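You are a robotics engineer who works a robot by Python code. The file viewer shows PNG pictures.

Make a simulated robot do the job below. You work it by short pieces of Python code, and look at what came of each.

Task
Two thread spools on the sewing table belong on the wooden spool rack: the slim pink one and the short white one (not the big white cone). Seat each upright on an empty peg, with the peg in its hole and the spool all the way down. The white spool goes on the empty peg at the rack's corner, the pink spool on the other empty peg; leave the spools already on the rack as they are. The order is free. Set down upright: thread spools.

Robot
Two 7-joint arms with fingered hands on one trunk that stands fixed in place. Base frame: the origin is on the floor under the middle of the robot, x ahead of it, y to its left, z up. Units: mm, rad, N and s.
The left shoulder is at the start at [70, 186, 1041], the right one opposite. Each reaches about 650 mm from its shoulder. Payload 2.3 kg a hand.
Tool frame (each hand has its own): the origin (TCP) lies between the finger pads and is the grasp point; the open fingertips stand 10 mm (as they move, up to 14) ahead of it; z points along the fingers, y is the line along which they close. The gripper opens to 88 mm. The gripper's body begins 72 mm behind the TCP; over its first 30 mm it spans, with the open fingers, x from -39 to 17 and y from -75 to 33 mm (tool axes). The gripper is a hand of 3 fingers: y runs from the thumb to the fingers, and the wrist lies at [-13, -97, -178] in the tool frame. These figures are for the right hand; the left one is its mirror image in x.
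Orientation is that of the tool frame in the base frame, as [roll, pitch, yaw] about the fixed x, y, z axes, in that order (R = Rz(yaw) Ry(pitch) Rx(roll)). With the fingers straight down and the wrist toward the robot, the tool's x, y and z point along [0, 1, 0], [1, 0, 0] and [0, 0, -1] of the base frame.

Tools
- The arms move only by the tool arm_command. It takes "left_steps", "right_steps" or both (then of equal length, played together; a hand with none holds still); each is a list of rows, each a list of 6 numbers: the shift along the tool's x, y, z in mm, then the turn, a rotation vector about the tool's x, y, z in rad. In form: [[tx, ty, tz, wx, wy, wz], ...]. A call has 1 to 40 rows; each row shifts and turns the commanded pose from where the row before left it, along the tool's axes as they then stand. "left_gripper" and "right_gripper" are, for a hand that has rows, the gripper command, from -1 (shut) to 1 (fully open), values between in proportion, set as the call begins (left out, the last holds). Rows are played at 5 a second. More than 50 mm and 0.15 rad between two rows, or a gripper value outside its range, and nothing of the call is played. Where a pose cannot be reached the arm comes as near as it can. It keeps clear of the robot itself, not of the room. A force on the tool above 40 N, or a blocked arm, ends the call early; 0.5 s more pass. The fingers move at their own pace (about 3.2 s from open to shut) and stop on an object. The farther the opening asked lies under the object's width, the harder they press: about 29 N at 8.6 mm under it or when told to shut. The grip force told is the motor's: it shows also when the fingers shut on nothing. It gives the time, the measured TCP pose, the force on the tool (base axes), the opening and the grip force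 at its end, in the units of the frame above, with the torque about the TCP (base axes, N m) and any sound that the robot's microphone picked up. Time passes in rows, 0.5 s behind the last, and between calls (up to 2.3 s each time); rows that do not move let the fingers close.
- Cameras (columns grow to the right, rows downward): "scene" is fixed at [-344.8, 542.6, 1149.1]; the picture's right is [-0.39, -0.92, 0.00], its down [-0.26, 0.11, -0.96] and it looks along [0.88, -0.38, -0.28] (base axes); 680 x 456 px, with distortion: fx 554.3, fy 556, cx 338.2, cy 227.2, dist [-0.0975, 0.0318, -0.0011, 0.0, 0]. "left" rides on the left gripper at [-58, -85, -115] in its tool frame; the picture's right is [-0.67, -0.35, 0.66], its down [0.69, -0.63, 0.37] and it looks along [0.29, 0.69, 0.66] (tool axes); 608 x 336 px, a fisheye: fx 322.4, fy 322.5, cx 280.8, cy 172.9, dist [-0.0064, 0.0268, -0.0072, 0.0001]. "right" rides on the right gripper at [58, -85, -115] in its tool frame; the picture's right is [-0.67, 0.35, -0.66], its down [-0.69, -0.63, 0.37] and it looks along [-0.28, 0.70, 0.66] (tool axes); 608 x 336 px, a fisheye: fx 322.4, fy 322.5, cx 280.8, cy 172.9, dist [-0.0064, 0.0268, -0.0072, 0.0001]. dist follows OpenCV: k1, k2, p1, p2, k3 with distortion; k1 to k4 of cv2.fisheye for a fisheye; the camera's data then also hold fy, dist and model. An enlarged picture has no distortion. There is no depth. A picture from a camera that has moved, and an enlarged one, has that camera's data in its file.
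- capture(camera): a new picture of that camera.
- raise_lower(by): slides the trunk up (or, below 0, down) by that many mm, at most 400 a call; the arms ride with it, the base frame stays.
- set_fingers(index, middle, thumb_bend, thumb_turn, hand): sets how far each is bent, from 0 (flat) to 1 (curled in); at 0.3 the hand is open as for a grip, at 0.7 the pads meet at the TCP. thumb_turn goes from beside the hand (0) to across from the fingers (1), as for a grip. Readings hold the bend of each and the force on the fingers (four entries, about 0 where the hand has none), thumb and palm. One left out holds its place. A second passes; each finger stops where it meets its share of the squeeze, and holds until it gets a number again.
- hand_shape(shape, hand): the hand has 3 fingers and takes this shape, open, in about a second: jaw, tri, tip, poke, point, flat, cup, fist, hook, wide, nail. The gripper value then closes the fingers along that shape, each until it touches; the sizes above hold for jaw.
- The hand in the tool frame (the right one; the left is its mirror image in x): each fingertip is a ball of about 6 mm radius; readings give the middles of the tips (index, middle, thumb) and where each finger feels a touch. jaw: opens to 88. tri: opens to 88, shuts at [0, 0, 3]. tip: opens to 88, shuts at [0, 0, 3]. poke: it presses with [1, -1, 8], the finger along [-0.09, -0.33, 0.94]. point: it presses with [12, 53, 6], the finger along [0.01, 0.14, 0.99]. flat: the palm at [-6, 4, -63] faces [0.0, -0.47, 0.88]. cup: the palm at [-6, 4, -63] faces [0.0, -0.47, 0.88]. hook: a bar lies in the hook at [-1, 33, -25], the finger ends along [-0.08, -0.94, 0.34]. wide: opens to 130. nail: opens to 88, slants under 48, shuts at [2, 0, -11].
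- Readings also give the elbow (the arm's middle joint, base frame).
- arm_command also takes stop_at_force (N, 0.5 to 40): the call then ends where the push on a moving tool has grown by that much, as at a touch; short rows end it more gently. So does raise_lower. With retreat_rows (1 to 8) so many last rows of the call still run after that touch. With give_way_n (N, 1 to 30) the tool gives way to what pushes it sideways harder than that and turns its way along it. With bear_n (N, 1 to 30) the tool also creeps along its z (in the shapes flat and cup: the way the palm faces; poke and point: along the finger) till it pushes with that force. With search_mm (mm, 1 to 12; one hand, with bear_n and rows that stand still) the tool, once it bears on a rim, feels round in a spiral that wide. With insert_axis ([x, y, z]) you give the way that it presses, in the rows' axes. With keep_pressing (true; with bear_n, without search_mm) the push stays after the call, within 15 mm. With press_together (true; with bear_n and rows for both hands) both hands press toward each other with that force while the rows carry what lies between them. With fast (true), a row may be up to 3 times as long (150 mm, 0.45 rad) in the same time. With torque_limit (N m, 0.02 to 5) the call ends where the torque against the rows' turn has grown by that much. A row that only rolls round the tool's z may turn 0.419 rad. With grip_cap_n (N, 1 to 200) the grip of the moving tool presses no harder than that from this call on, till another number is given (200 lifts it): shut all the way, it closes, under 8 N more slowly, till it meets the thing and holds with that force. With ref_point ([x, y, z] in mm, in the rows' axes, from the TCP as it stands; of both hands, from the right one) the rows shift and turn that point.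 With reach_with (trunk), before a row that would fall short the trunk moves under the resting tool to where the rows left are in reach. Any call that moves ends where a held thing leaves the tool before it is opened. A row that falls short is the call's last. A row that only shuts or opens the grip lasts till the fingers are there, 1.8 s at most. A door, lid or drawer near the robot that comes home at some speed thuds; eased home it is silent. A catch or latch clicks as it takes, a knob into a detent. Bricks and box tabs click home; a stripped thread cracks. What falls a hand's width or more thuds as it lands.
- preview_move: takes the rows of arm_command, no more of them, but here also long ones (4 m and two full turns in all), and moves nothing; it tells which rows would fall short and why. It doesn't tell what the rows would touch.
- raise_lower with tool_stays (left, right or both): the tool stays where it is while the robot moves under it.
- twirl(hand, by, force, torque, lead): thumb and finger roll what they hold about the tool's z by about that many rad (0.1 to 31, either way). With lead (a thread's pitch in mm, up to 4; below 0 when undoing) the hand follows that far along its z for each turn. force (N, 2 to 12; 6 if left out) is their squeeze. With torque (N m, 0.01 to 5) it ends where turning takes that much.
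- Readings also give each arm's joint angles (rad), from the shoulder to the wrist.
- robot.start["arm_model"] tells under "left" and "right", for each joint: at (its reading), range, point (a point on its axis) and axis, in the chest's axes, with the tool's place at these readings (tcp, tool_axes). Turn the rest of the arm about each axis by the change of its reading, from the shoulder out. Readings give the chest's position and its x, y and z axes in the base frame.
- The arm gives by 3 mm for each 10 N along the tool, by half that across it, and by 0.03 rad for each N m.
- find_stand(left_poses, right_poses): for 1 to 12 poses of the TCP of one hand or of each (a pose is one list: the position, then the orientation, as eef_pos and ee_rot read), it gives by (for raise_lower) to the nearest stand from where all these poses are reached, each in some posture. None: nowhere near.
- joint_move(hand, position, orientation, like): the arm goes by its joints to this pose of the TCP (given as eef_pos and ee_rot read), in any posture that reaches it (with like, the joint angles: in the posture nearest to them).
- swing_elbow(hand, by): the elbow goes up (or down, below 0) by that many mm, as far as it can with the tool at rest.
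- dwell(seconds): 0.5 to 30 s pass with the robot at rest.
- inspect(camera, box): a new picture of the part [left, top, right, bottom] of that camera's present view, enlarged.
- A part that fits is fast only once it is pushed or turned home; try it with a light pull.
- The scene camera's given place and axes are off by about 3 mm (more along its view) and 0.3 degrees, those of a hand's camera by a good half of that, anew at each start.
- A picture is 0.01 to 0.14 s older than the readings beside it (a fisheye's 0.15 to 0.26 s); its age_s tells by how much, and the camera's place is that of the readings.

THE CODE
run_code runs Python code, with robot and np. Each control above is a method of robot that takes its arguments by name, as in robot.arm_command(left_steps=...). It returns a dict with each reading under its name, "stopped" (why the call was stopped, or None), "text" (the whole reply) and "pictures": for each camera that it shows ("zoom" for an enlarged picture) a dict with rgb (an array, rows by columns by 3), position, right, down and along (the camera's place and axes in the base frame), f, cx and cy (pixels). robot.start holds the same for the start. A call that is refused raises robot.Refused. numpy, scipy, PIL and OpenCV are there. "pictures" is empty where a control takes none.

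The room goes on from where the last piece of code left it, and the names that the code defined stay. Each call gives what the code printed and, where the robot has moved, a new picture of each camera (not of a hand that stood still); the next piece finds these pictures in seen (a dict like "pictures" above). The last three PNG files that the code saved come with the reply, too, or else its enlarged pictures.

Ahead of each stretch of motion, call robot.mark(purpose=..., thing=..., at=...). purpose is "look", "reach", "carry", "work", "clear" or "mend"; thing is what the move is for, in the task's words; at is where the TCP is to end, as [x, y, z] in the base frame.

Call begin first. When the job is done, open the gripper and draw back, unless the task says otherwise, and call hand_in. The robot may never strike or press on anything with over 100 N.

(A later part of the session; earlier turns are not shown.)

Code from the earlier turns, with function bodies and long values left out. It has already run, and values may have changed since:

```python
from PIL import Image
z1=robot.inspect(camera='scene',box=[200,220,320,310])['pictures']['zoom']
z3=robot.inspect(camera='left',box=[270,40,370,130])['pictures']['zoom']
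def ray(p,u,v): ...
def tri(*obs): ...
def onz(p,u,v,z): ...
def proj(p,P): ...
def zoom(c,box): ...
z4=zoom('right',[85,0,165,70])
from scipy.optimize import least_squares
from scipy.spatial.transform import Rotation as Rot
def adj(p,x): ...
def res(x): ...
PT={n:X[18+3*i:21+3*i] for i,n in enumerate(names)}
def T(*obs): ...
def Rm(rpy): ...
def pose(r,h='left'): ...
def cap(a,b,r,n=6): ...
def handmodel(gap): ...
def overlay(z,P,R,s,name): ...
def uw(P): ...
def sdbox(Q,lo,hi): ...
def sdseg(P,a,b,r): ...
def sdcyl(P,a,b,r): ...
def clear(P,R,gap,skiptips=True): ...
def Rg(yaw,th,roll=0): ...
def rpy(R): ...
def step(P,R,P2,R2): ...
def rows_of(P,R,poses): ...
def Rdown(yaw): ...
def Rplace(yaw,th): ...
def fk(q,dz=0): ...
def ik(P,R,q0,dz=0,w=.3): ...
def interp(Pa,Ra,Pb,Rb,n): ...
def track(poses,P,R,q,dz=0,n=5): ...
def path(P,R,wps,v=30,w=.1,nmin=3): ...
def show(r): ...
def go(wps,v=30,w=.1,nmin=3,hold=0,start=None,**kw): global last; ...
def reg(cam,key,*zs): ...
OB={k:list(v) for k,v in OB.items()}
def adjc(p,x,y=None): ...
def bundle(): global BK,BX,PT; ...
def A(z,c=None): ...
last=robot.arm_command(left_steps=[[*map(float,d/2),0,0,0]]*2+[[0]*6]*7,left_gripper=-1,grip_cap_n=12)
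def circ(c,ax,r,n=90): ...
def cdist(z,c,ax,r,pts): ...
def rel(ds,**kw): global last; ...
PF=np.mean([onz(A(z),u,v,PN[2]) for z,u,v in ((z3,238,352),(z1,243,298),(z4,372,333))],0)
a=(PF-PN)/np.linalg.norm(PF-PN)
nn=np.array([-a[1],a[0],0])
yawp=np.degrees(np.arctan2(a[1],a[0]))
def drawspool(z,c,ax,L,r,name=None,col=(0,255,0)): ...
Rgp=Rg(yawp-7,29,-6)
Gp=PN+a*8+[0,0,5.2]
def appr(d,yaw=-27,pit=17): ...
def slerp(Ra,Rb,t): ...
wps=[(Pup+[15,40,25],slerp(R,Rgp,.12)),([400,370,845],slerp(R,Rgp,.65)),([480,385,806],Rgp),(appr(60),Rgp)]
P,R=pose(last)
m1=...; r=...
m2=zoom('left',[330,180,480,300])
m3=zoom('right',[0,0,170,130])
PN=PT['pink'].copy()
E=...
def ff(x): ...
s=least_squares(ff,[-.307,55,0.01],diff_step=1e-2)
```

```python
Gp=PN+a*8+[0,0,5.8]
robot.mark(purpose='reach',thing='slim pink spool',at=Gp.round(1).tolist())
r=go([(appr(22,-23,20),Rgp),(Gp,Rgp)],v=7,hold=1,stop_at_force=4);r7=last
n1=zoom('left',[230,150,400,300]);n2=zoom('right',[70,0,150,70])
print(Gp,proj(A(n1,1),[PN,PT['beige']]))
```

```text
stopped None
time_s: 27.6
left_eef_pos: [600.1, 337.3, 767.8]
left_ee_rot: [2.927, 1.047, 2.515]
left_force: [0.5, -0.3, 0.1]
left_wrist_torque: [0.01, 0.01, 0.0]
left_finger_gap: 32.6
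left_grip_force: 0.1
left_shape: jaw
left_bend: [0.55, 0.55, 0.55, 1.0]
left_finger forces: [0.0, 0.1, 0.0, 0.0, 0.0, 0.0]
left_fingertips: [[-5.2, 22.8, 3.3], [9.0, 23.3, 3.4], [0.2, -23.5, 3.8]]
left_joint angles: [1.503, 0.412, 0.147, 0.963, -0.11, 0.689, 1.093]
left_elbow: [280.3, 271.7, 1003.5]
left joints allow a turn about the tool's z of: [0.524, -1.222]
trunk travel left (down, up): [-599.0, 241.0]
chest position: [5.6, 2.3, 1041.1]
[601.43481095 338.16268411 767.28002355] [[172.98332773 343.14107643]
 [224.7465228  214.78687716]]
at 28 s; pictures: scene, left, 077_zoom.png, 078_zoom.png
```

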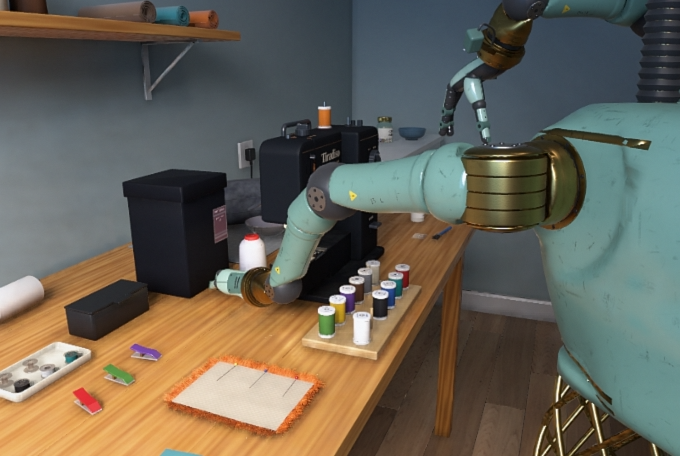

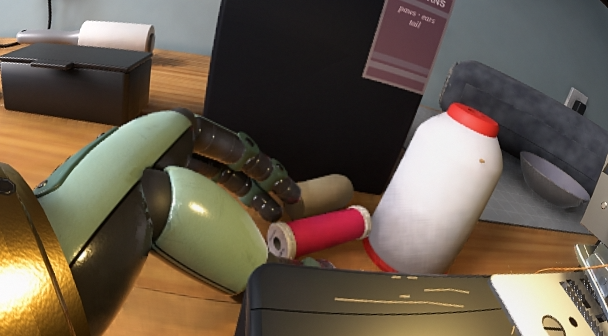

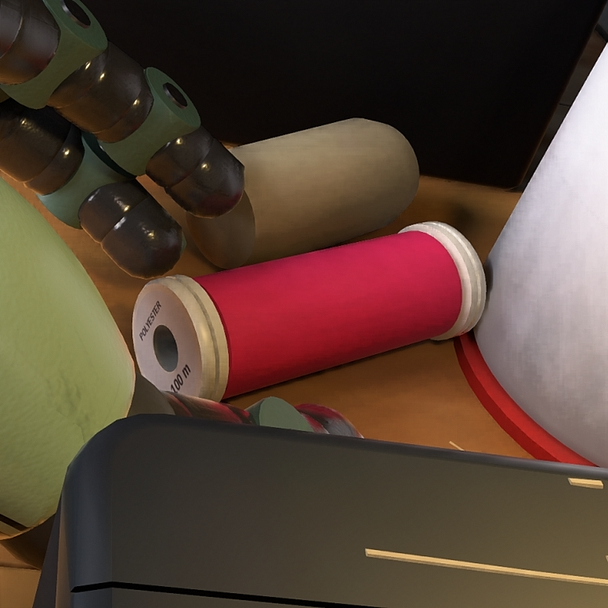

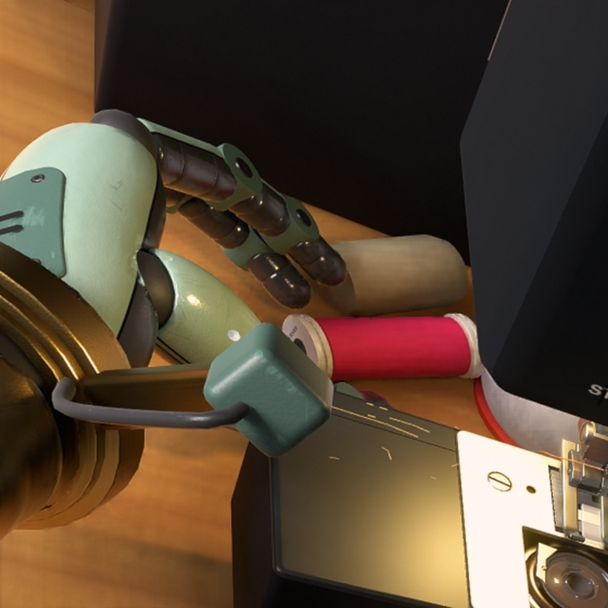

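```python
for nme,o in(('middle',((151,245),(292,292))),('index',((213,185),(330,268)))):
    p,e=tri((A(n1,1),*o[0]),(A(n2,2),*o[1]));print(nme,e,(p-PN)@a,(p-PN)@nn,(p-PN)[2])
P,R=pose(last);o=np.array(last['left_fingertips'])@R.T+P-PN;print(np.c_[o@a,o@nn,o[:,2]].round(1))
r=rel([[0,0,0]]*7,left_gripper=-1,grip_cap_n=10);r8=last
n3=zoom('left',[230,150,400,300]);n4=zoom('right',[70,0,150,70])
```

```text
middle [0.7, 0.7] 9.511172928099233 21.60263546845406 -1.383609717139052
index [0.8, 0.8] 20.416343665787572 23.5906374304354 7.31639028286088
[[ 15.3  20.2  11.6]
 [  8.8  22.9  -0.7]
 [  7.1 -24.6   1.8]]
stopped None
time_s: 30.6
left_eef_pos: [599.8, 337.2, 770.4]
left_ee_rot: [2.918, 1.051, 2.512]
left_force: [-0.1, -0.4, 5.0]
left_mean force: [0.14, 0.0, 1.74]
left_wrist_torque: [0.0, -0.05, -0.01]
left_finger_gap: 10.3
left_grip_force: 10.3
left_shape: jaw
left_bend: [0.71, 0.64, 0.65, 1.0]
left_finger forces: [5.0, 4.4, 0.0, 0.0, 6.4, 0.0]
left_fingertips: [[-4.1, 4.4, 2.4], [9.6, 11.5, 4.1], [-1.2, -9.2, 0.9]]
left_touch: [[-1.6, 6.4, 7.9], [8.7, 8.0, 3.7], [1.1, -6.6, 2.6]]
left_joint angles: [1.499, 0.412, 0.148, 0.953, -0.112, 0.689, 1.096]
left_elbow: [280.3, 271.7, 1003.5]
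left joints allow a turn about the tool's z of: [0.524, -1.222]
trunk travel left (down, up): [-599.0, 241.0]
chest position: [4.0, 1.5, 1040.6]
at 31 s; pictures: scene, left, 081_zoom.png, 082_zoom.png
```

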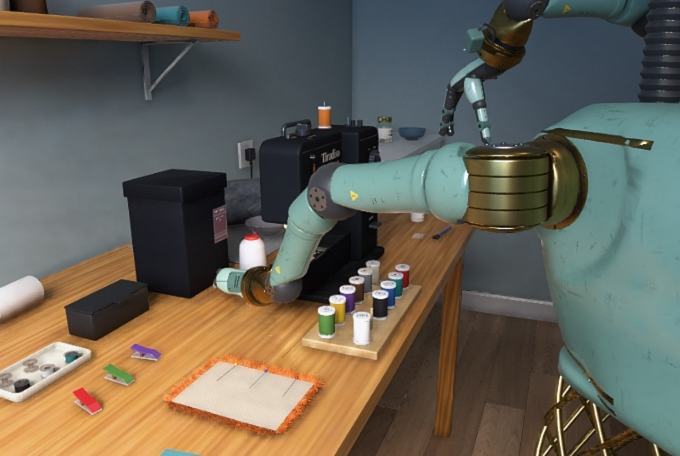

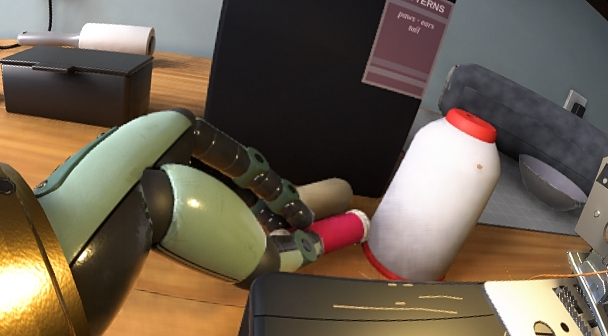

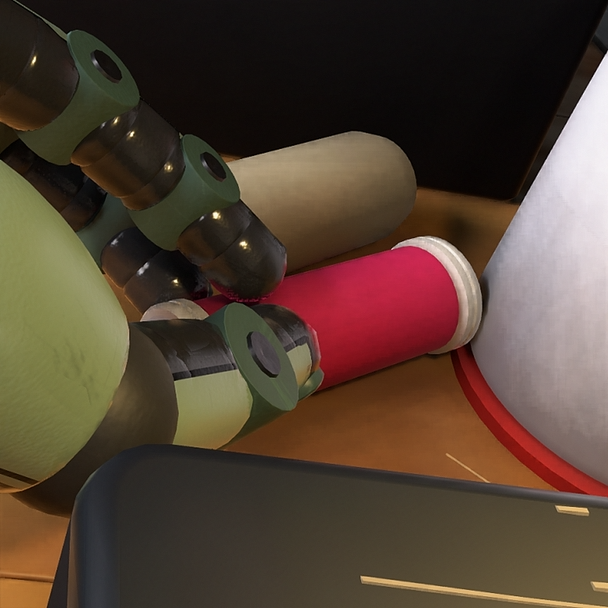

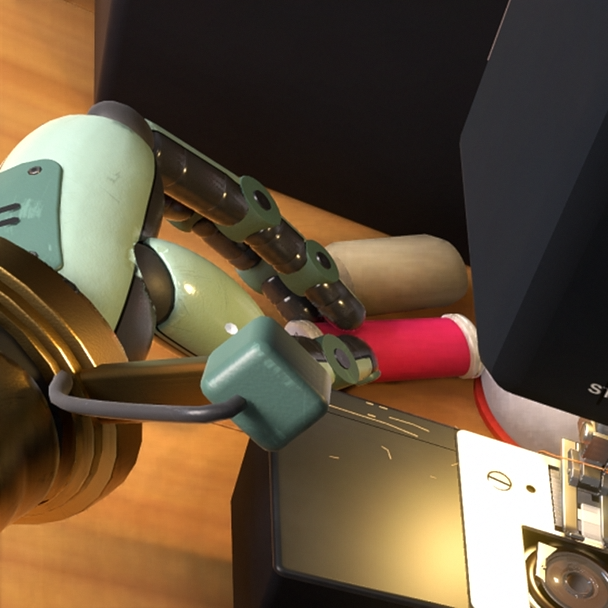

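```python
Rg2=Rg(yawp-7,29,-9);G2=Gp+[0,0,-3.2]
print(clear(G2,Rg2,28)[:6])
robot.mark(purpose='mend',thing='slim pink spool',at=G2.round(1).tolist())
st=rows_of(Gp,Rgp,interp(Gp,Rgp,G2,Rg2,3))
last=robot.arm_command(left_steps=[[0]*6]*3+st,left_gripper=-0.38);show(last)
P,R=pose(last);o=np.array(last['left_fingertips'])@R.T+P-PN;print(np.c_[o@a,o@nn,o[:,2]].round(1))
n5=zoom('left',[230,150,400,300]);n6=zoom('right',[70,0,150,70])
print(proj(A(n5,1),[PN,PT['scr2']]),proj(A(n3,1),[PT['scr2']]),proj(A(n1,1),[PT['scr2']]))
```

```text
[('table', (8, (9, 27, -10))), ('base', (9, (-1, -24, -13))), ('beige', (13, (-5, 27, -10))), ('bed', (14, (-62, -94, -124))), ('b0', (28, (13, -97, -178))), ('head', (30, (-62, -94, -124)))]
stopped None
time_s: 33.8
left_eef_pos: [599.4, 334.6, 766.1]
left_ee_rot: [2.822, 1.037, 2.425]
left_force: [-0.8, -0.2, 0.7]
left_wrist_torque: [0.0, 0.02, 0.0]
left_finger_gap: 27.7
left_grip_force: 0.1
left_shape: jaw
left_bend: [0.58, 0.57, 0.56, 1.0]
left_finger forces: [0.0, 0.0, 0.0, 0.0, 0.0, 0.1]
left_fingertips: [[-5.1, 19.2, 2.8], [10.2, 20.2, 3.3], [-0.8, -19.6, 1.7]]
left_joint angles: [1.47, 0.389, 0.14, 0.937, -0.075, 0.738, 1.054]
left_elbow: [279.2, 270.9, 997.7]
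left joints allow a turn about the tool's z of: [0.524, -1.222]
trunk travel left (down, up): [-598.0, 242.0]
chest position: [6.5, 2.6, 1040.8]
[[ 14.5  13.6  10.7]
 [  7.9  17.7  -2.5]
 [  6.4 -23.4   1.4]]
[[167.29616205 341.00483675]
 [455.00118509 435.12118465]] [[445.00150884 461.42190049]] [[454.23733198 436.93396161]]
at 34 s; pictures: scene, left, 085_zoom.png, 086_zoom.png
```

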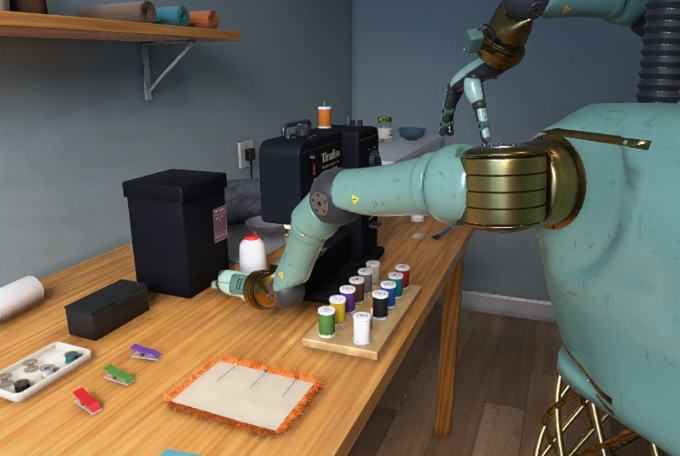

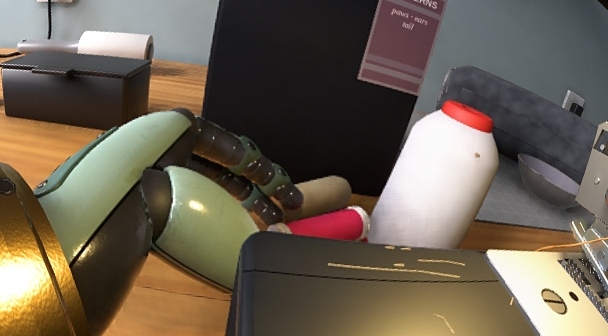

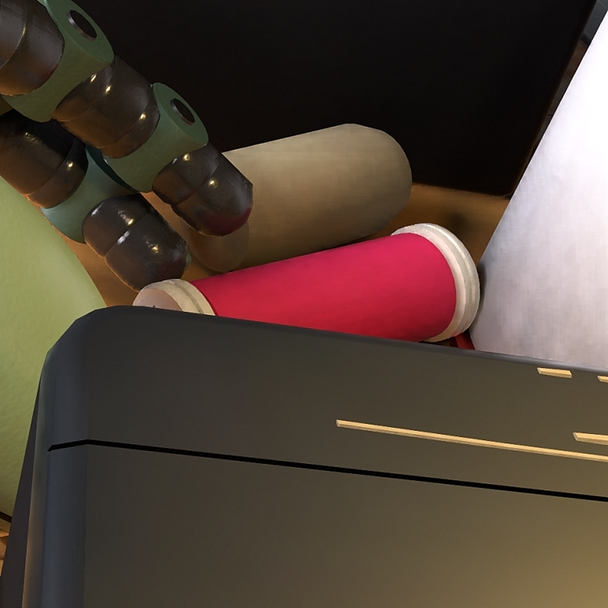

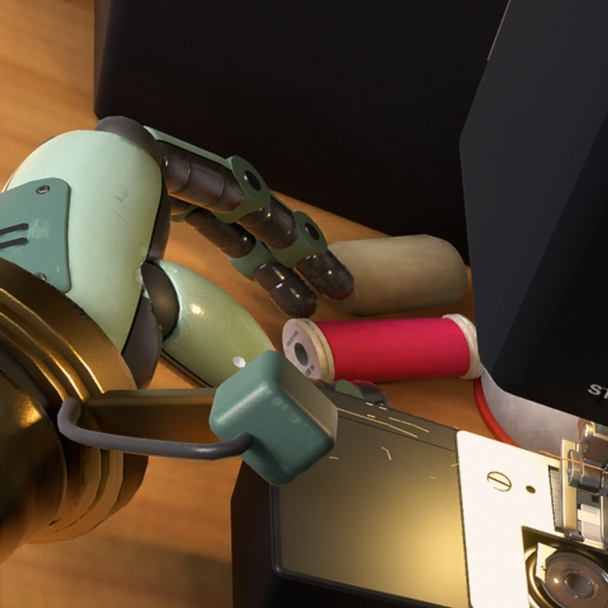

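```python
bt=tri((A(m2),218,124),(A(n2,2),428,235))[0];print(bt)
def fixcam(z,obs):
    z=A(z,1)
    s=least_squares(lambda x:np.r_[x/1.0,np.concatenate([(proj(adj(z,np.r_[x,0,0,0]),p)[0]-uv)/1.5 for p,uv in obs])],np.zeros(3));return adj(z,np.r_[s.x,0,0,0]),s.x
c1,d1=fixcam(n1,[(PN,(165,349)),(PT['scr2'],(449,441))])
bt=onz(c1,357,118,772)
c3,d3=fixcam(n3,[(bt,(354,131)),(PT['scr2'],(446,453))])
c5,d5=fixcam(n5,[(bt,(350,124))]*2)
for c,d,rr,zr,o in((c1,d1,r7,n2,((173,94),(304,218))),(c3,d3,r8,n4,((212,166),(323,262))),(c5,d5,last,n6,((181,110),(314,232)))):
    P,R=pose(rr);p,e=tri((c,*o[0]),(A(zr,2),*o[1]));q=P+d-PN
    print('tcp rel',np.round([q@a,q@nn,q[2]],1),'dip',np.round([(p-PN)@a,(p-PN)@nn,(p-PN)[2]],1),e)
P,R=pose(last);tips=np.c_[np.array(last['left_fingertips']),[6,6,6]]
overlay(c5,P+d5,R,tips,'a.png');overlay(A(n6,2),P+d5,R,tips,'b.png')
print('spool now',onz(A(n6,2),301.5,354,PN[2]),onz(A(z4),193,337,PN[2]))
```

```text
[660.9 355.5 771.3]
tcp rel [ 8.1 -1.1  6.8] dip [ 8.7 24.1 26.7] [0.4, 0.4]
tcp rel [ 6.3 -2.2  8.3] dip [ 5.4  8.  27.3] [0.2, 0.2]
tcp rel [ 7.8 -4.4  5.2] dip [ 9.8 20.1 25.6] [0.5, 0.5]
spool now [593.  338.7 761.5] [594.  340.5 761.5]
at 34 s; pictures: a.png, b.png
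```

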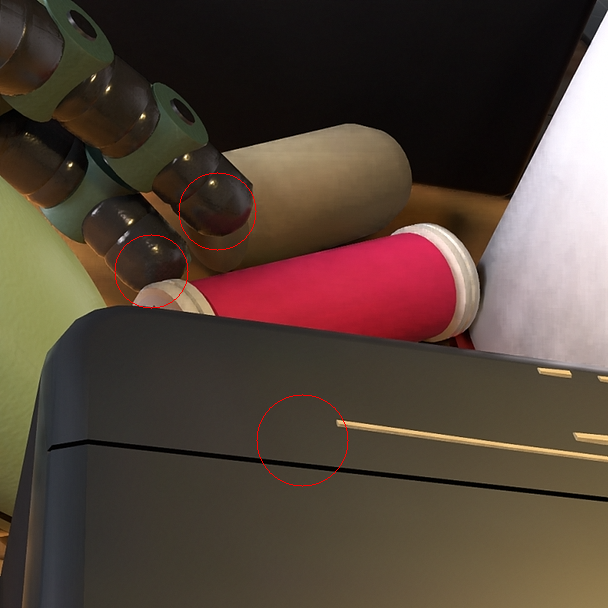

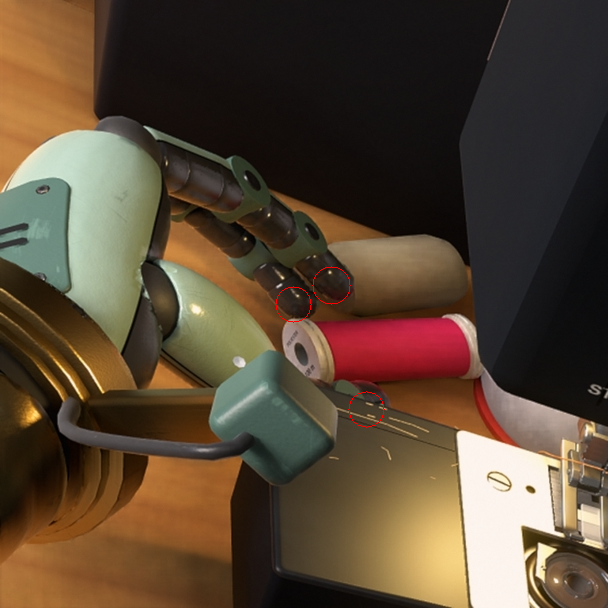

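```python
d=(nn*1.0+a*.6+[0,0,-2.5])/3
r=rel([d]*3,stop_at_force=2.5)
P,R=pose(last);o=np.array(last['left_fingertips'])@R.T+P-PN;print(np.c_[o@a,o@nn,o[:,2]].round(1))
n7=zoom('left',[230,150,400,300]);n8=zoom('right',[70,0,150,70]);r9=last
print(proj(A(n7,1),[bt]))
```

```text
stopped None
time_s: 34.6
left_eef_pos: [601.3, 337.2, 764.2]
left_ee_rot: [2.822, 1.037, 2.425]
left_force: [0.5, 0.9, 0.9]
left_wrist_torque: [0.01, 0.01, -0.05]
left_finger_gap: 27.7
left_grip_force: 0.0
left_shape: jaw
left_bend: [0.58, 0.57, 0.56, 1.0]
left_finger forces: [0.0, 0.0, 0.0, 0.0, 0.0, 0.0]
left_fingertips: [[-5.1, 19.2, 2.8], [10.2, 20.2, 3.3], [-0.8, -19.6, 1.7]]
left_joint angles: [1.454, 0.391, 0.143, 0.909, -0.084, 0.724, 1.063]
left_elbow: [280.1, 271.4, 993.3]
left joints allow a turn about the tool's z of: [0.524, -1.222]
trunk travel left (down, up): [-598.0, 242.0]
chest position: [6.5, 2.6, 1040.8]
[[ 15.5  16.7   8.8]
 [  8.9  20.8  -4.4]
 [  7.5 -20.4  -0.5]]
[[366.02650259 116.01412731]]
at 35 s; pictures: scene, 089_zoom.png, 090_zoom.png
```

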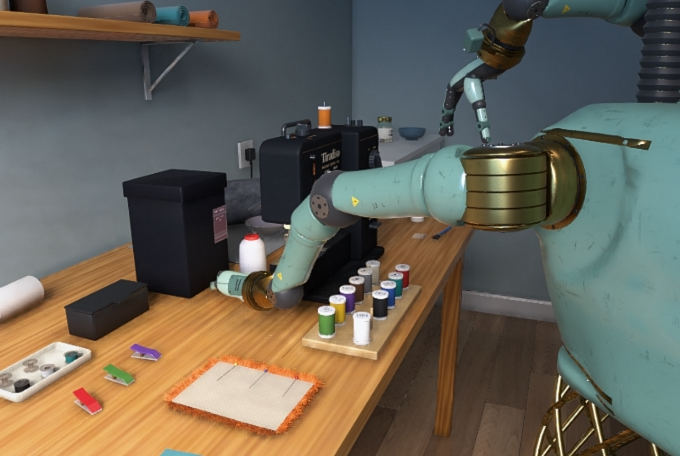

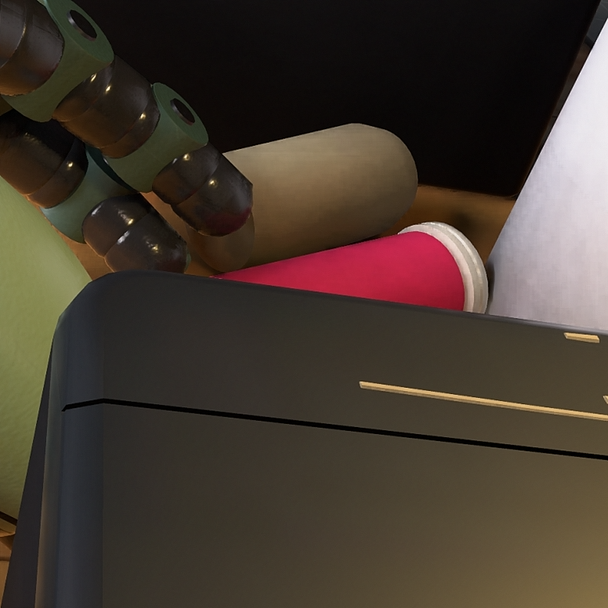

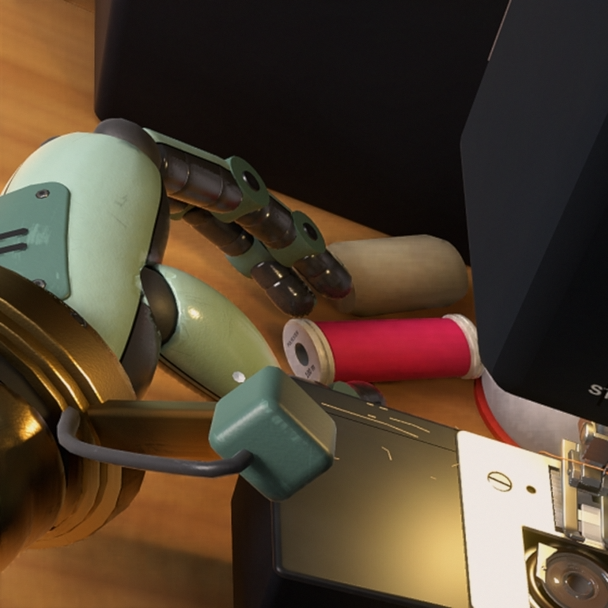

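```python
r=rel([[0,0,-.6]]+[[0,0,0]]*6,left_gripper=-1,grip_cap_n=10);r10=last
P,R=pose(last);o=np.array(last['left_fingertips'])@R.T+P-PN;print(np.c_[o@a,o@nn,o[:,2]].round(1))
n9=zoom('left',[230,150,400,300]);n10=zoom('right',[70,0,150,70])
```

```text
stopped None
time_s: 37.2
left_eef_pos: [601.3, 337.1, 763.9]
left_ee_rot: [2.819, 1.041, 2.424]
left_force: [-0.3, 0.7, 3.2]
left_mean force: [-0.36, 0.33, 2.97]
left_wrist_torque: [-0.03, 0.03, 0.05]
left_finger_gap: 10.4
left_grip_force: 10.4
left_shape: jaw
left_bend: [0.65, 0.64, 0.65, 1.0]
left_finger forces: [8.2, 4.1, 0.0, 0.1, 10.6, 0.1]
left_fingertips: [[-5.1, 10.8, 4.0], [9.9, 11.2, 3.5], [-1.3, -13.0, 3.3]]
left_touch: [[-3.0, 8.4, 4.5], [6.2, 7.5, 2.4], [-0.3, -8.8, 2.0]]
left_joint angles: [1.442, 0.387, 0.145, 0.89, -0.08, 0.717, 1.065]
left_elbow: [276.7, 268.7, 991.4]
left joints allow a turn about the tool's z of: [0.524, -1.222]
trunk travel left (down, up): [-598.0, 242.0]
chest position: [3.9, 2.5, 1040.6]
[[ 15.4   8.3   6.6]
 [  8.1  11.8  -6. ]
 [ 10.  -14.2  -0.1]]
at 37 s; pictures: scene, left, 093_zoom.png, 094_zoom.png
```

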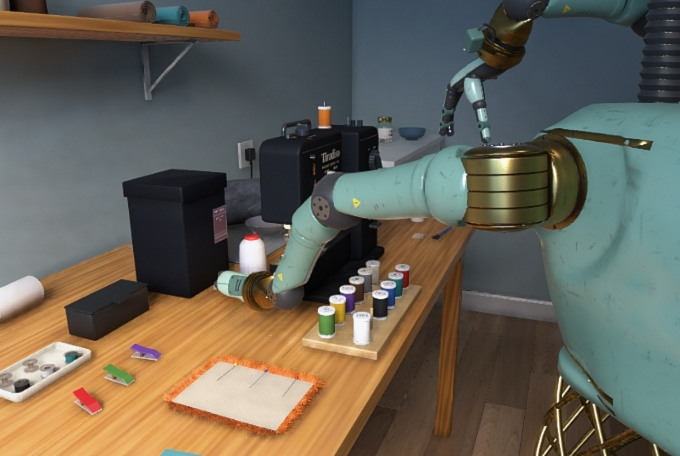

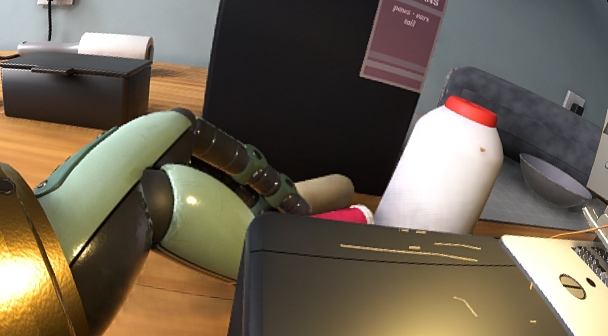

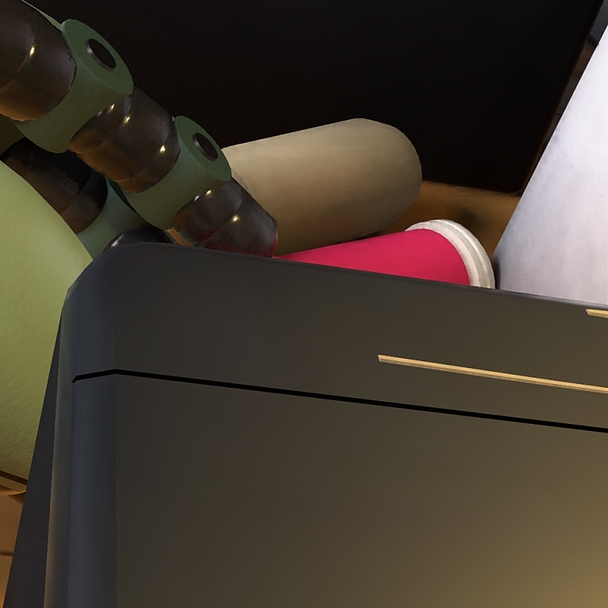

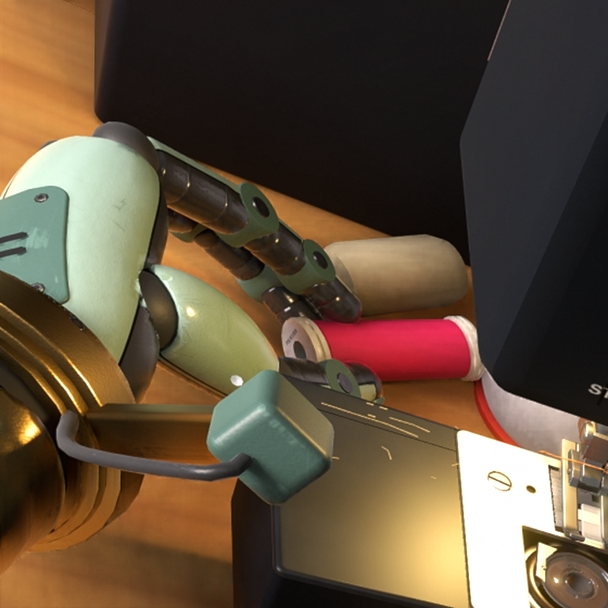

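```python
P,R=pose(last)
wps=[(P-a*7+[0,0,5],R),(P-a*32+nn*1+[0,0,15],R),(P-a*65+nn*8+[0,0,29],R),(P-a*105+nn*17+[0,0,50],R)]
for p,r_ in path(P,R,wps,v=13):print(p.round(),[(k,v[0]) for k,v in clear(p,r_,12)[:4]])
robot.mark(purpose='carry',thing='slim pink spool',at=[350.6,190,814])
r=go(wps,v=13,hold=1);r11=last
p1=zoom('left',[230,150,400,300]);p2=zoom('right',[30,0,110,70]);p3=zoom('scene',[160,230,290,330])
```

```text
[597. 339. 768.] [('table', 10), ('base', 16), ('bed', 18), ('beige', 19)]
[590. 341. 772.] [('table', 14), ('bed', 22), ('base', 22), ('b0', 26)]
[581. 344. 775.] [('table', 18), ('bed', 23), ('b0', 25), ('base', 31)]
[572. 348. 779.] [('table', 21), ('b0', 27), ('bed', 28), ('base', 41)]
[562. 352. 783.] [('table', 25), ('b0', 31), ('bed', 33), ('rack', 49)]
[552. 358. 788.] [('table', 30), ('bed', 37), ('b0', 38), ('rack', 55)]
[542. 364. 793.] [('table', 35), ('bed', 43), ('b0', 46), ('rack', 61)]
[533. 370. 798.] [('table', 40), ('bed', 49), ('b0', 54), ('rack', 68)]
[525. 374. 803.] [('table', 45), ('bed', 56), ('b0', 63), ('rack', 71)]
[517. 379. 807.] [('table', 50), ('bed', 62), ('b0', 71), ('rack', 75)]
[511. 382. 811.] [('table', 54), ('bed', 68), ('b0', 76), ('rack', 79)]
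[506. 385. 814.] [('table', 56), ('bed', 72), ('b0', 80), ('rack', 83)]
stopped None
time_s: 40.3
left_eef_pos: [505.9, 383.9, 813.8]
left_ee_rot: [2.822, 1.039, 2.425]
left_force: [-0.5, 1.5, 0.3]
left_wrist_torque: [0.01, -0.01, 0.0]
left_finger_gap: 10.3
left_grip_force: 7.3
left_shape: jaw
left_bend: [0.66, 0.64, 0.64, 1.0]
left_finger forces: [4.9, 3.0, 0.1, 0.1, 7.4, 0.1]
left_fingertips: [[-5.0, 10.5, 3.6], [9.9, 11.2, 3.5], [-0.2, -13.6, 2.9]]
left_touch: [[-4.5, 6.4, 4.7], [8.3, 7.6, 3.1], [1.2, -9.7, 3.1]]
left_joint angles: [1.899, 0.679, -0.084, 1.625, -0.349, 1.051, 1.068]
left_elbow: [245.3, 332.4, 1077.2]
left joints allow a turn about the tool's z of: [1.396, -2.269]
trunk travel left (down, up): [-598.0, 242.0]
chest position: [4.5, 3.6, 1042.3]
at 40 s; pictures: scene, left, 097_zoom.png, 098_zoom.png, 099_zoom.png
```

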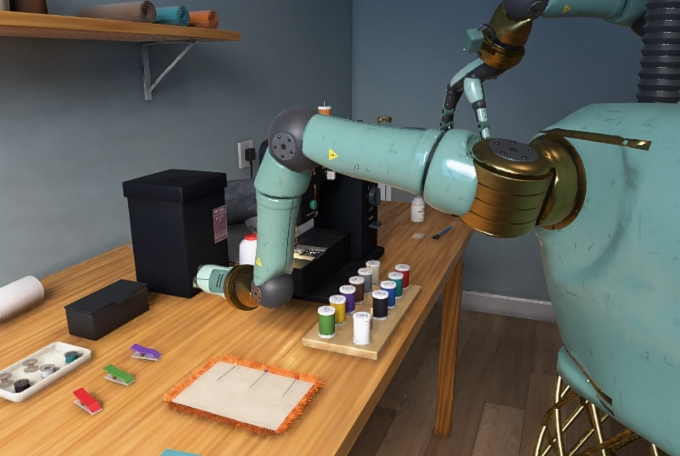

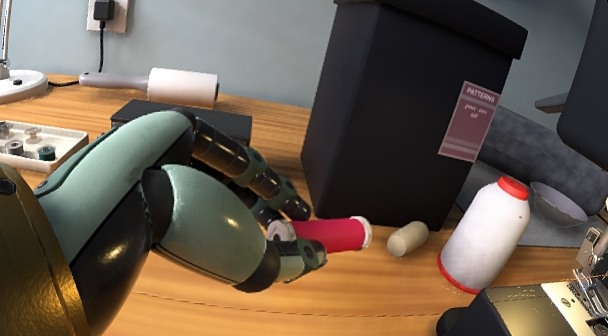

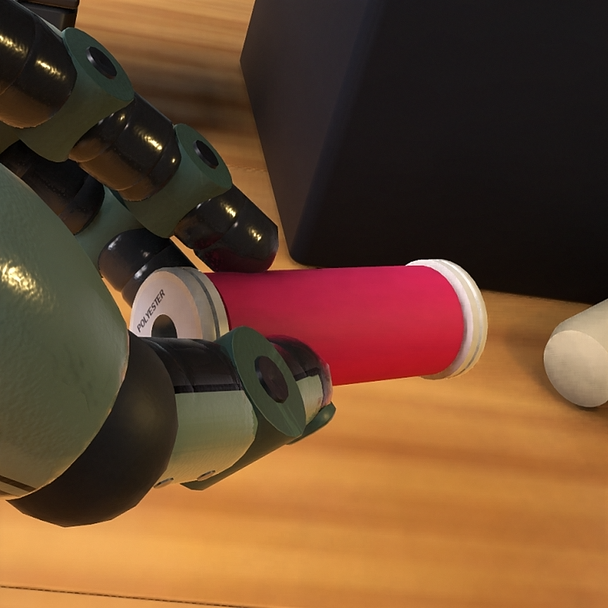

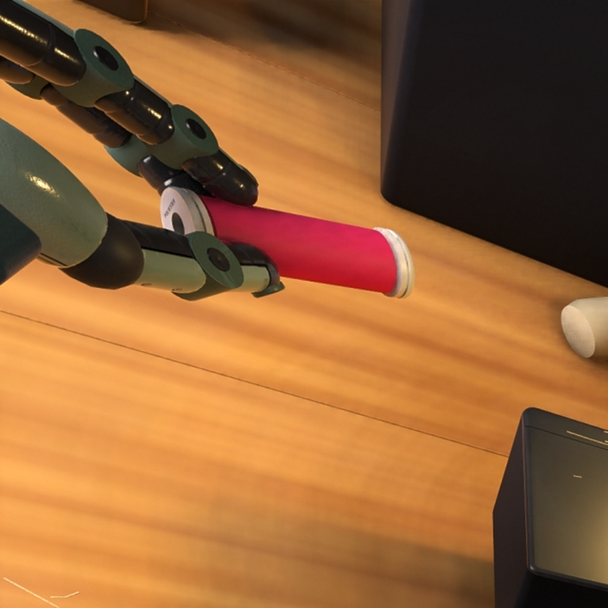

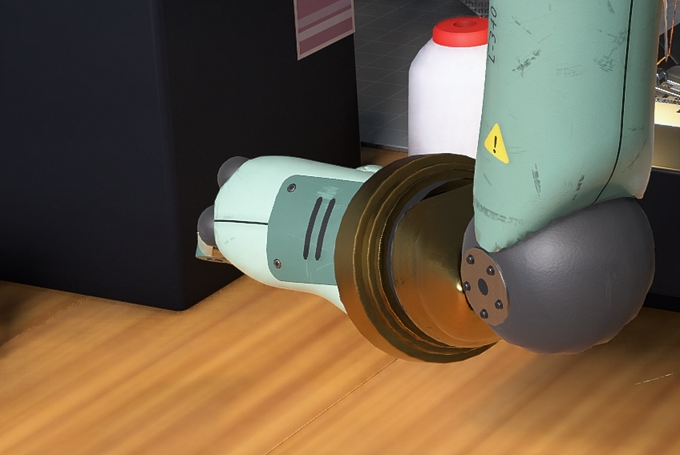

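```python
from scipy.spatial import ConvexHull
LP=55.0
def pdist(poly,pts):
    o=[];A_=poly;B_=np.roll(poly,-1,0);e=B_-A_;ok=(e**2).sum(1)>1e-12;A_=A_[ok];e=e[ok]
    n=np.c_[e[:,1],-e[:,0]]/np.linalg.norm(e,axis=1)[:,None]
    if ((poly.mean(0)-A_)*n).sum(1).mean()>0:n=-n
    return np.array([((np.array(p)-A_)*n).sum(1).max() for p in pts])
def hull(z,c,ax,t0,t1,r):
    uv=proj(z,np.vstack([circ(c+ax*t0,ax,r,120),circ(c+ax*t1,ax,r,120)]));return uv[ConvexHull(uv).vertices]
def fitspool(views,c0,ax0,sh=.6):
    e1=np.cross(ax0,[.3,.9,.1]);e1/=np.linalg.norm(e1);e2=np.cross(ax0,e1)
    def un(x):
        ax=ax0+e1*x[3]/50+e2*x[4]/50;return c0+x[:3],ax/np.linalg.norm(ax)
    def f(x):
        c,ax=un(x);r=[[x[5]/.3],x[6:9]/sh]
        for z,o in views:
            if o.get('hand'):z=adj(z,np.r_[x[6:9],0,0,0])
            if 'hole' in o:r.append((proj(z,c)[0]-o['hole'])*o.get('hw',1))
            if 'near' in o:r.append(pdist(hull(z,c,ax,.3,3.7,10),o['near']))
            if 'far' in o:r.append(pdist(hull(z,c,ax,LP-3.7,LP-.3,10),o['far']))
            if 'side' in o:r.append(pdist(hull(z,c,ax,0,LP,9.1+x[5]),o['side']))
        return np.concatenate(r)
    s=least_squares(f,np.zeros(9));print('res',s.fun.round(1),'r',9.1+s.x[5]);return (*un(s.x),s.x[6:9])
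P,R=pose(last)
V1=dict(hand=1,hole=(163,336),hw=.5,near=[(170,268),(130,318),(142,285)],far=[(488,318),(428,259),(436,379),(470,277)],side=[(240,273),(400,266),(340,384),(410,376)])
V2=dict(hole=(178,222),hw=.5,near=[(173,186),(161,211)],far=[(414,272),(382,227),(398,298)],side=[(262,209),(370,229),(290,278),(380,292)])
c,ax,dd=fitspool([(A(p1,1),V1),(A(p2,2),V2)],P-a*8,a)
ct=R.T@(c-P-dd);at=R.T@ax;print(c,ax,ct,at,'bottom',ct+at*LP)
drawspool(A(p1,1),c-dd,ax,LP,10,'a.png');drawspool(A(p2,2),c,ax,LP,10,'b.png');
def align(R,at):
    v=R@at;w=np.cross(v,[0,0,-1]);return Rot.from_rotvec(w/np.linalg.norm(w)*np.arccos(-v[2])).as_matrix()@R
for yw in(-80,-90,-100,-110):
    Rp=align(Rdown(yw),at);Pp=np.array([350.6,190,766.3])-Rp@(ct+at*LP)
    print(yw,Pp.round(1),[(k,v[0]) for k,v in clear(Pp,Rp,30,False)[:4]])
    print(robot.preview_move(left_steps=rows_of(P,R,[([430,330,875],slerp(R,Rp,.55)),(Pp+[10,30,62],Rp),(Pp+[0,0,42],Rp),(Pp,Rp)]))['text'].split('\n')[0])
```

```text
res [-0.9 -0.9  0.8  0.3  0.   1.6 -0.5  1.1 -1.4  1.2 -0.8 -1.3 -1.2 -0.2  0.3 -0.1  0.   0.3  2.1  0.   1.2  1.4  0.  -0.7 -1.1 -0.2  0.3  0.1] r 8.83787609728387
[500.19801076 388.98302447 808.58948216] [ 0.92301628 -0.37031761 -0.10443091] [ 8.1728428  1.0928575 -3.0156716] [-0.38625846  0.03948605  0.92154504] bottom [-13.07137262   3.26459001  47.66930535]
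-80 [344.1 190.1 815.4] [('f0', 5), ('f2', 9), ('b0', 32), ('b1', 32)]
every row is in reach
-90 [344.2 191.3 815.4] [('f0', 8), ('f2', 12), ('b1', 28), ('b0', 30)]
every row is in reach
-100 [344.5 192.4 815.4] [('f0', 11), ('f2', 14), ('b1', 25), ('b0', 28)]
every row is in reach
-110 [345.  193.4 815.4] [('f0', 15), ('f2', 18), ('b1', 21), ('b0', 28)]
every row is in reach
at 40 s; pictures: scene, a.png, b.png
```

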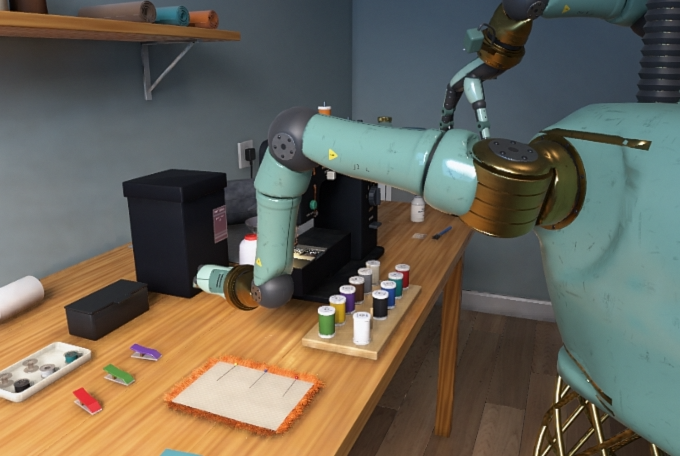

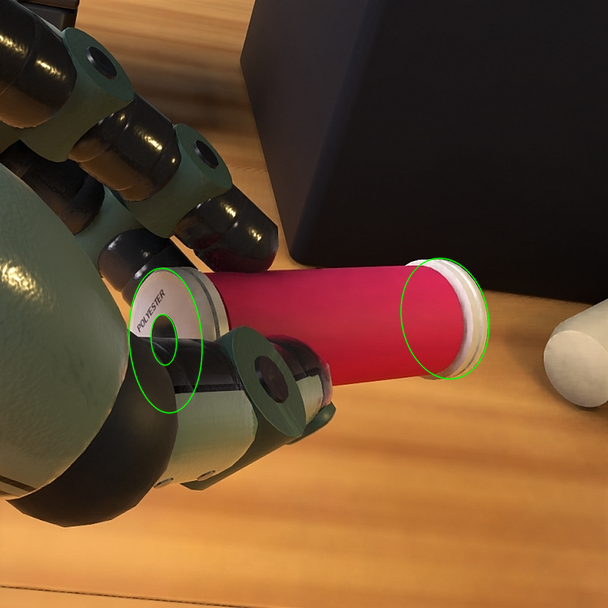

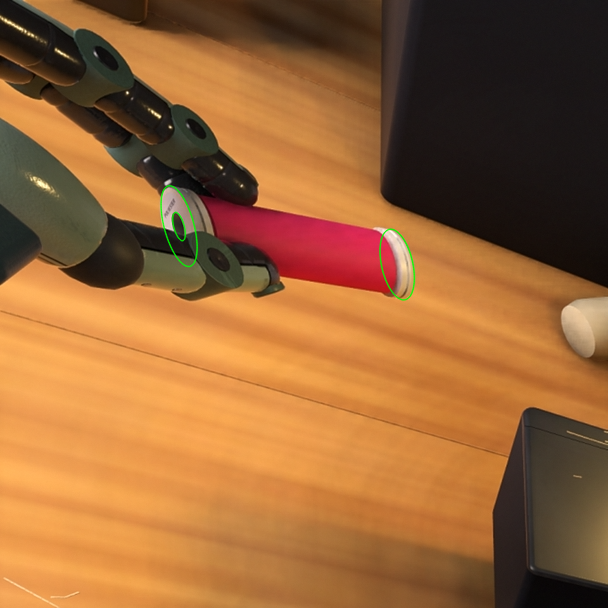

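```python
Rp=align(Rdown(-100),at);Pp=np.array([350.6,190,766.3])-Rp@(ct+at*LP)
wps=[([440,375,850],slerp(R,Rp,.35)),([372,285,880],slerp(R,Rp,.75)),(Pp+[3,17,58],slerp(R,Rp,.97)),(Pp+[0,0,42],Rp)]
pp=path(P,R,wps,v=25,w=.11)
mins=[]
for p,r_ in pp:
    cl=clear(p,r_,12,False);b=p+r_@(ct+at*LP);mins.append(cl[0][1][0]);print(p.round(),b.round(),[(k,v[0]) for k,v in cl[:2]])
rows=rows_of(P,R,pp);t=robot.preview_move(left_steps=rows)['text'];print(len(rows),np.linalg.norm(np.array(rows)[:,3:],axis=1).max(),t)
if t.startswith('every') and min(mins)>25:
    robot.mark(purpose='carry',thing='slim pink spool',at=Pp.round(1).tolist())
    r=go(wps,v=25,w=.11,hold=2);r12=last
    s1=zoom('scene',[330,255,410,340]);s2=zoom('left',[250,150,430,300]);s3=zoom('right',[15,150,90,225])
```

```text
[503. 384. 816.] [548. 367. 804.] [('table', 51), ('bed', 69)]
[499. 385. 818.] [544. 366. 806.] [('table', 54), ('bed', 71)]
[495. 385. 821.] [539. 365. 808.] [('table', 57), ('bed', 73)]
[491. 385. 823.] [533. 364. 811.] [('table', 60), ('bed', 76)]
[486. 386. 826.] [527. 362. 813.] [('table', 63), ('bed', 79)]
[480. 386. 829.] [521. 361. 815.] [('table', 66), ('bed', 83)]
[475. 386. 833.] [514. 359. 817.] [('table', 68), ('bed', 86)]
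[469. 385. 836.] [506. 357. 819.] [('table', 71), ('bed', 89)]
[463. 384. 839.] [498. 354. 821.] [('table', 74), ('bed', 90)]
[456. 382. 843.] [490. 352. 823.] [('table', 77), ('bed', 92)]
[450. 380. 846.] [481. 348. 825.] [('table', 80), ('bed', 94)]
[443. 377. 849.] [472. 344. 826.] [('table', 82), ('bed', 95)]
[436. 372. 852.] [463. 339. 827.] [('table', 85), ('bed', 97)]
[429. 367. 854.] [454. 333. 827.] [('table', 87), ('bed', 98)]
[422. 360. 856.] [445. 327. 828.] [('table', 89), ('bed', 99)]
[415. 353. 859.] [436. 320. 828.] [('table', 92), ('b0', 95)]
[408. 345. 861.] [427. 313. 828.] [('b0', 88), ('table', 94)]
[402. 336. 863.] [418. 305. 829.] [('b0', 81), ('rack', 95)]
[395. 327. 866.] [410. 297. 829.] [('b0', 75), ('b1', 90)]
[389. 317. 869.] [402. 289. 830.] [('b0', 69), ('b1', 83)]
[383. 307. 872.] [394. 281. 831.] [('b0', 65), ('b1', 78)]
[378. 297. 875.] [388. 273. 833.] [('b0', 63), ('b1', 75)]
[373. 287. 879.] [381. 265. 836.] [('b0', 62), ('b1', 74)]
[368. 277. 883.] [376. 258. 838.] [('b0', 64), ('b1', 74)]
[364. 268. 887.] [371. 250. 841.] [('b0', 68), ('b1', 76)]
[360. 258. 890.] [367. 243. 843.] [('b0', 71), ('b1', 77)]
[357. 248. 891.] [363. 236. 843.] [('b0', 72), ('b1', 77)]
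[354. 238. 889.] [360. 228. 841.] [('b0', 71), ('f0', 74)]
[352. 228. 886.] [357. 220. 837.] [('b0', 69), ('f0', 70)]
[349. 219. 880.] [355. 212. 832.] [('f0', 64), ('b0', 66)]
[348. 209. 873.] [353. 204. 824.] [('f0', 57), ('b0', 62)]
[346. 200. 865.] [352. 197. 816.] [('f0', 51), ('b1', 57)]
[345. 192. 857.] [351. 190. 808.] [('f0', 45), ('f2', 48)]
33 0.10754751849074912 every row is in reach
left fingertips at the last pose, as now bent (base frame): [[341.0, 183.0, 850.0], [353.0, 179.0, 856.0], [349.0, 206.0, 854.0]]
stopped None
time_s: 48.4
left_eef_pos: [344.5, 193.3, 856.7]
left_ee_rot: [-3.102, -0.394, -0.173]
left_force: [-0.5, -1.1, 0.3]
left_mean force: [0.04, 0.08, -0.03]
left_wrist_torque: [-0.03, -0.01, 0.04]
left_finger_gap: 9.8
left_grip_force: 6.9
left_shape: jaw
left_bend: [0.66, 0.64, 0.64, 1.0]
left_finger forces: [4.4, 3.2, 0.1, 0.0, 7.5, 0.0]
left_fingertips: [[-5.0, 10.5, 3.6], [9.9, 11.2, 3.5], [-0.2, -13.6, 2.9]]
left_touch: [[-4.0, 6.9, 4.5], [8.2, 8.2, 2.5], [2.2, -10.3, 2.4]]
left_joint angles: [2.478, 0.021, -0.492, 2.133, -1.873, 1.061, -0.199]
left_elbow: [228.6, 200.7, 1210.2]
left joints allow a turn about the tool's z of: [0.349, -0.873]
trunk travel left (down, up): [-598.0, 242.0]
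chest position: [4.3, 2.9, 1041.1]
at 48 s; pictures: scene, left, 108_zoom.png, 109_zoom.png, 110_zoom.png
```

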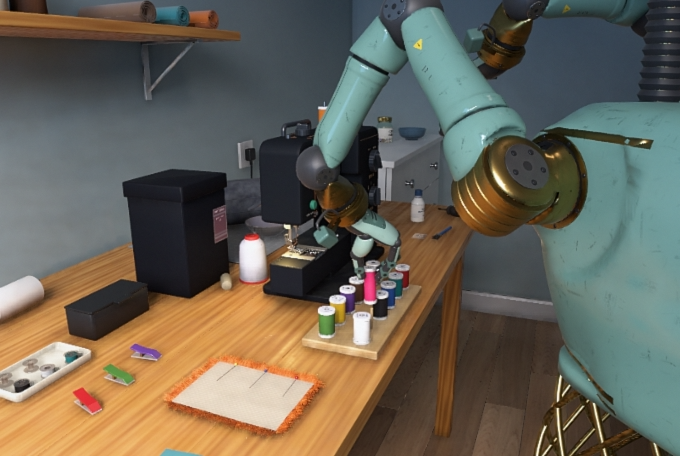

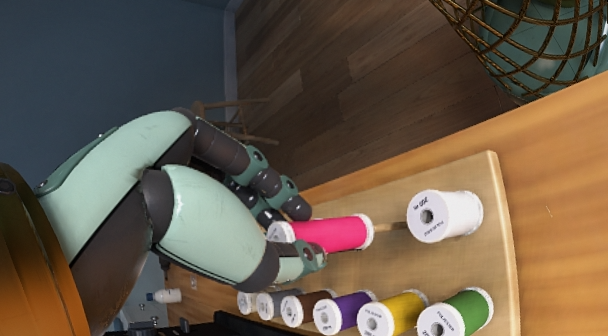

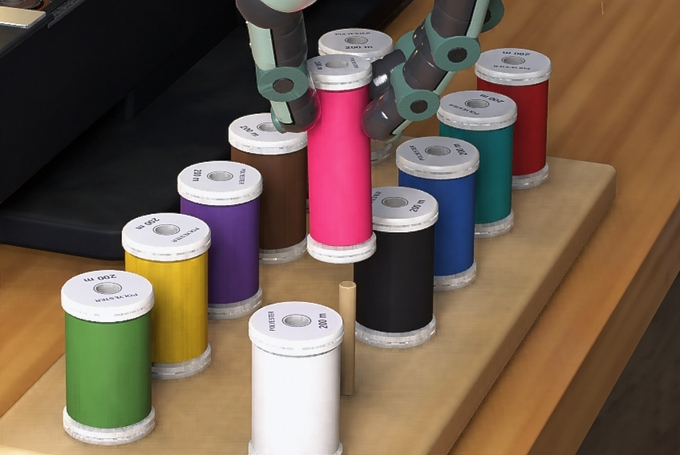

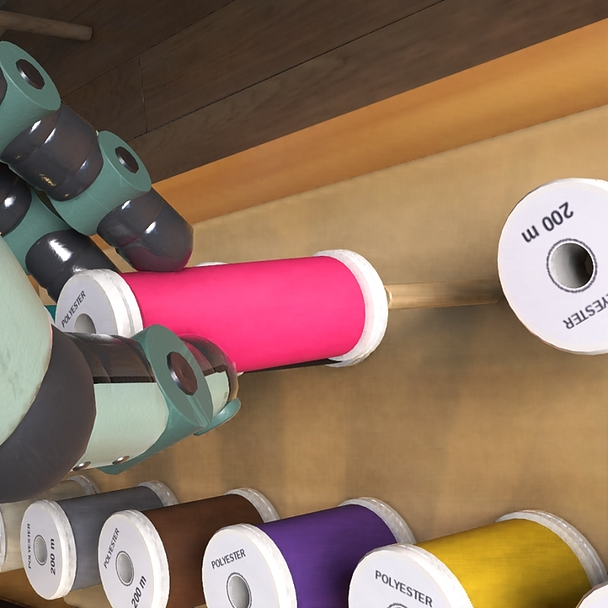

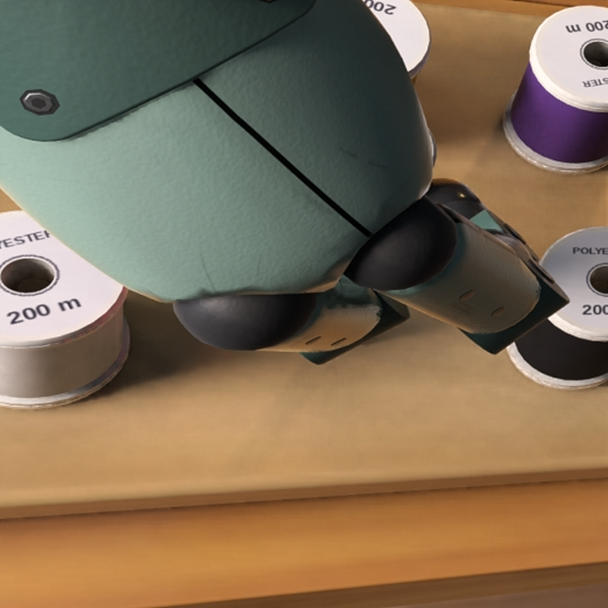

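```python
s4=zoom('scene',[350,262,392,322]);s5=zoom('left',[335,180,455,270]);s6=zoom('left',[305,270,475,336])
```

```text
at 48 s; pictures: 112_zoom.png, 113_zoom.png, 114_zoom.png
```

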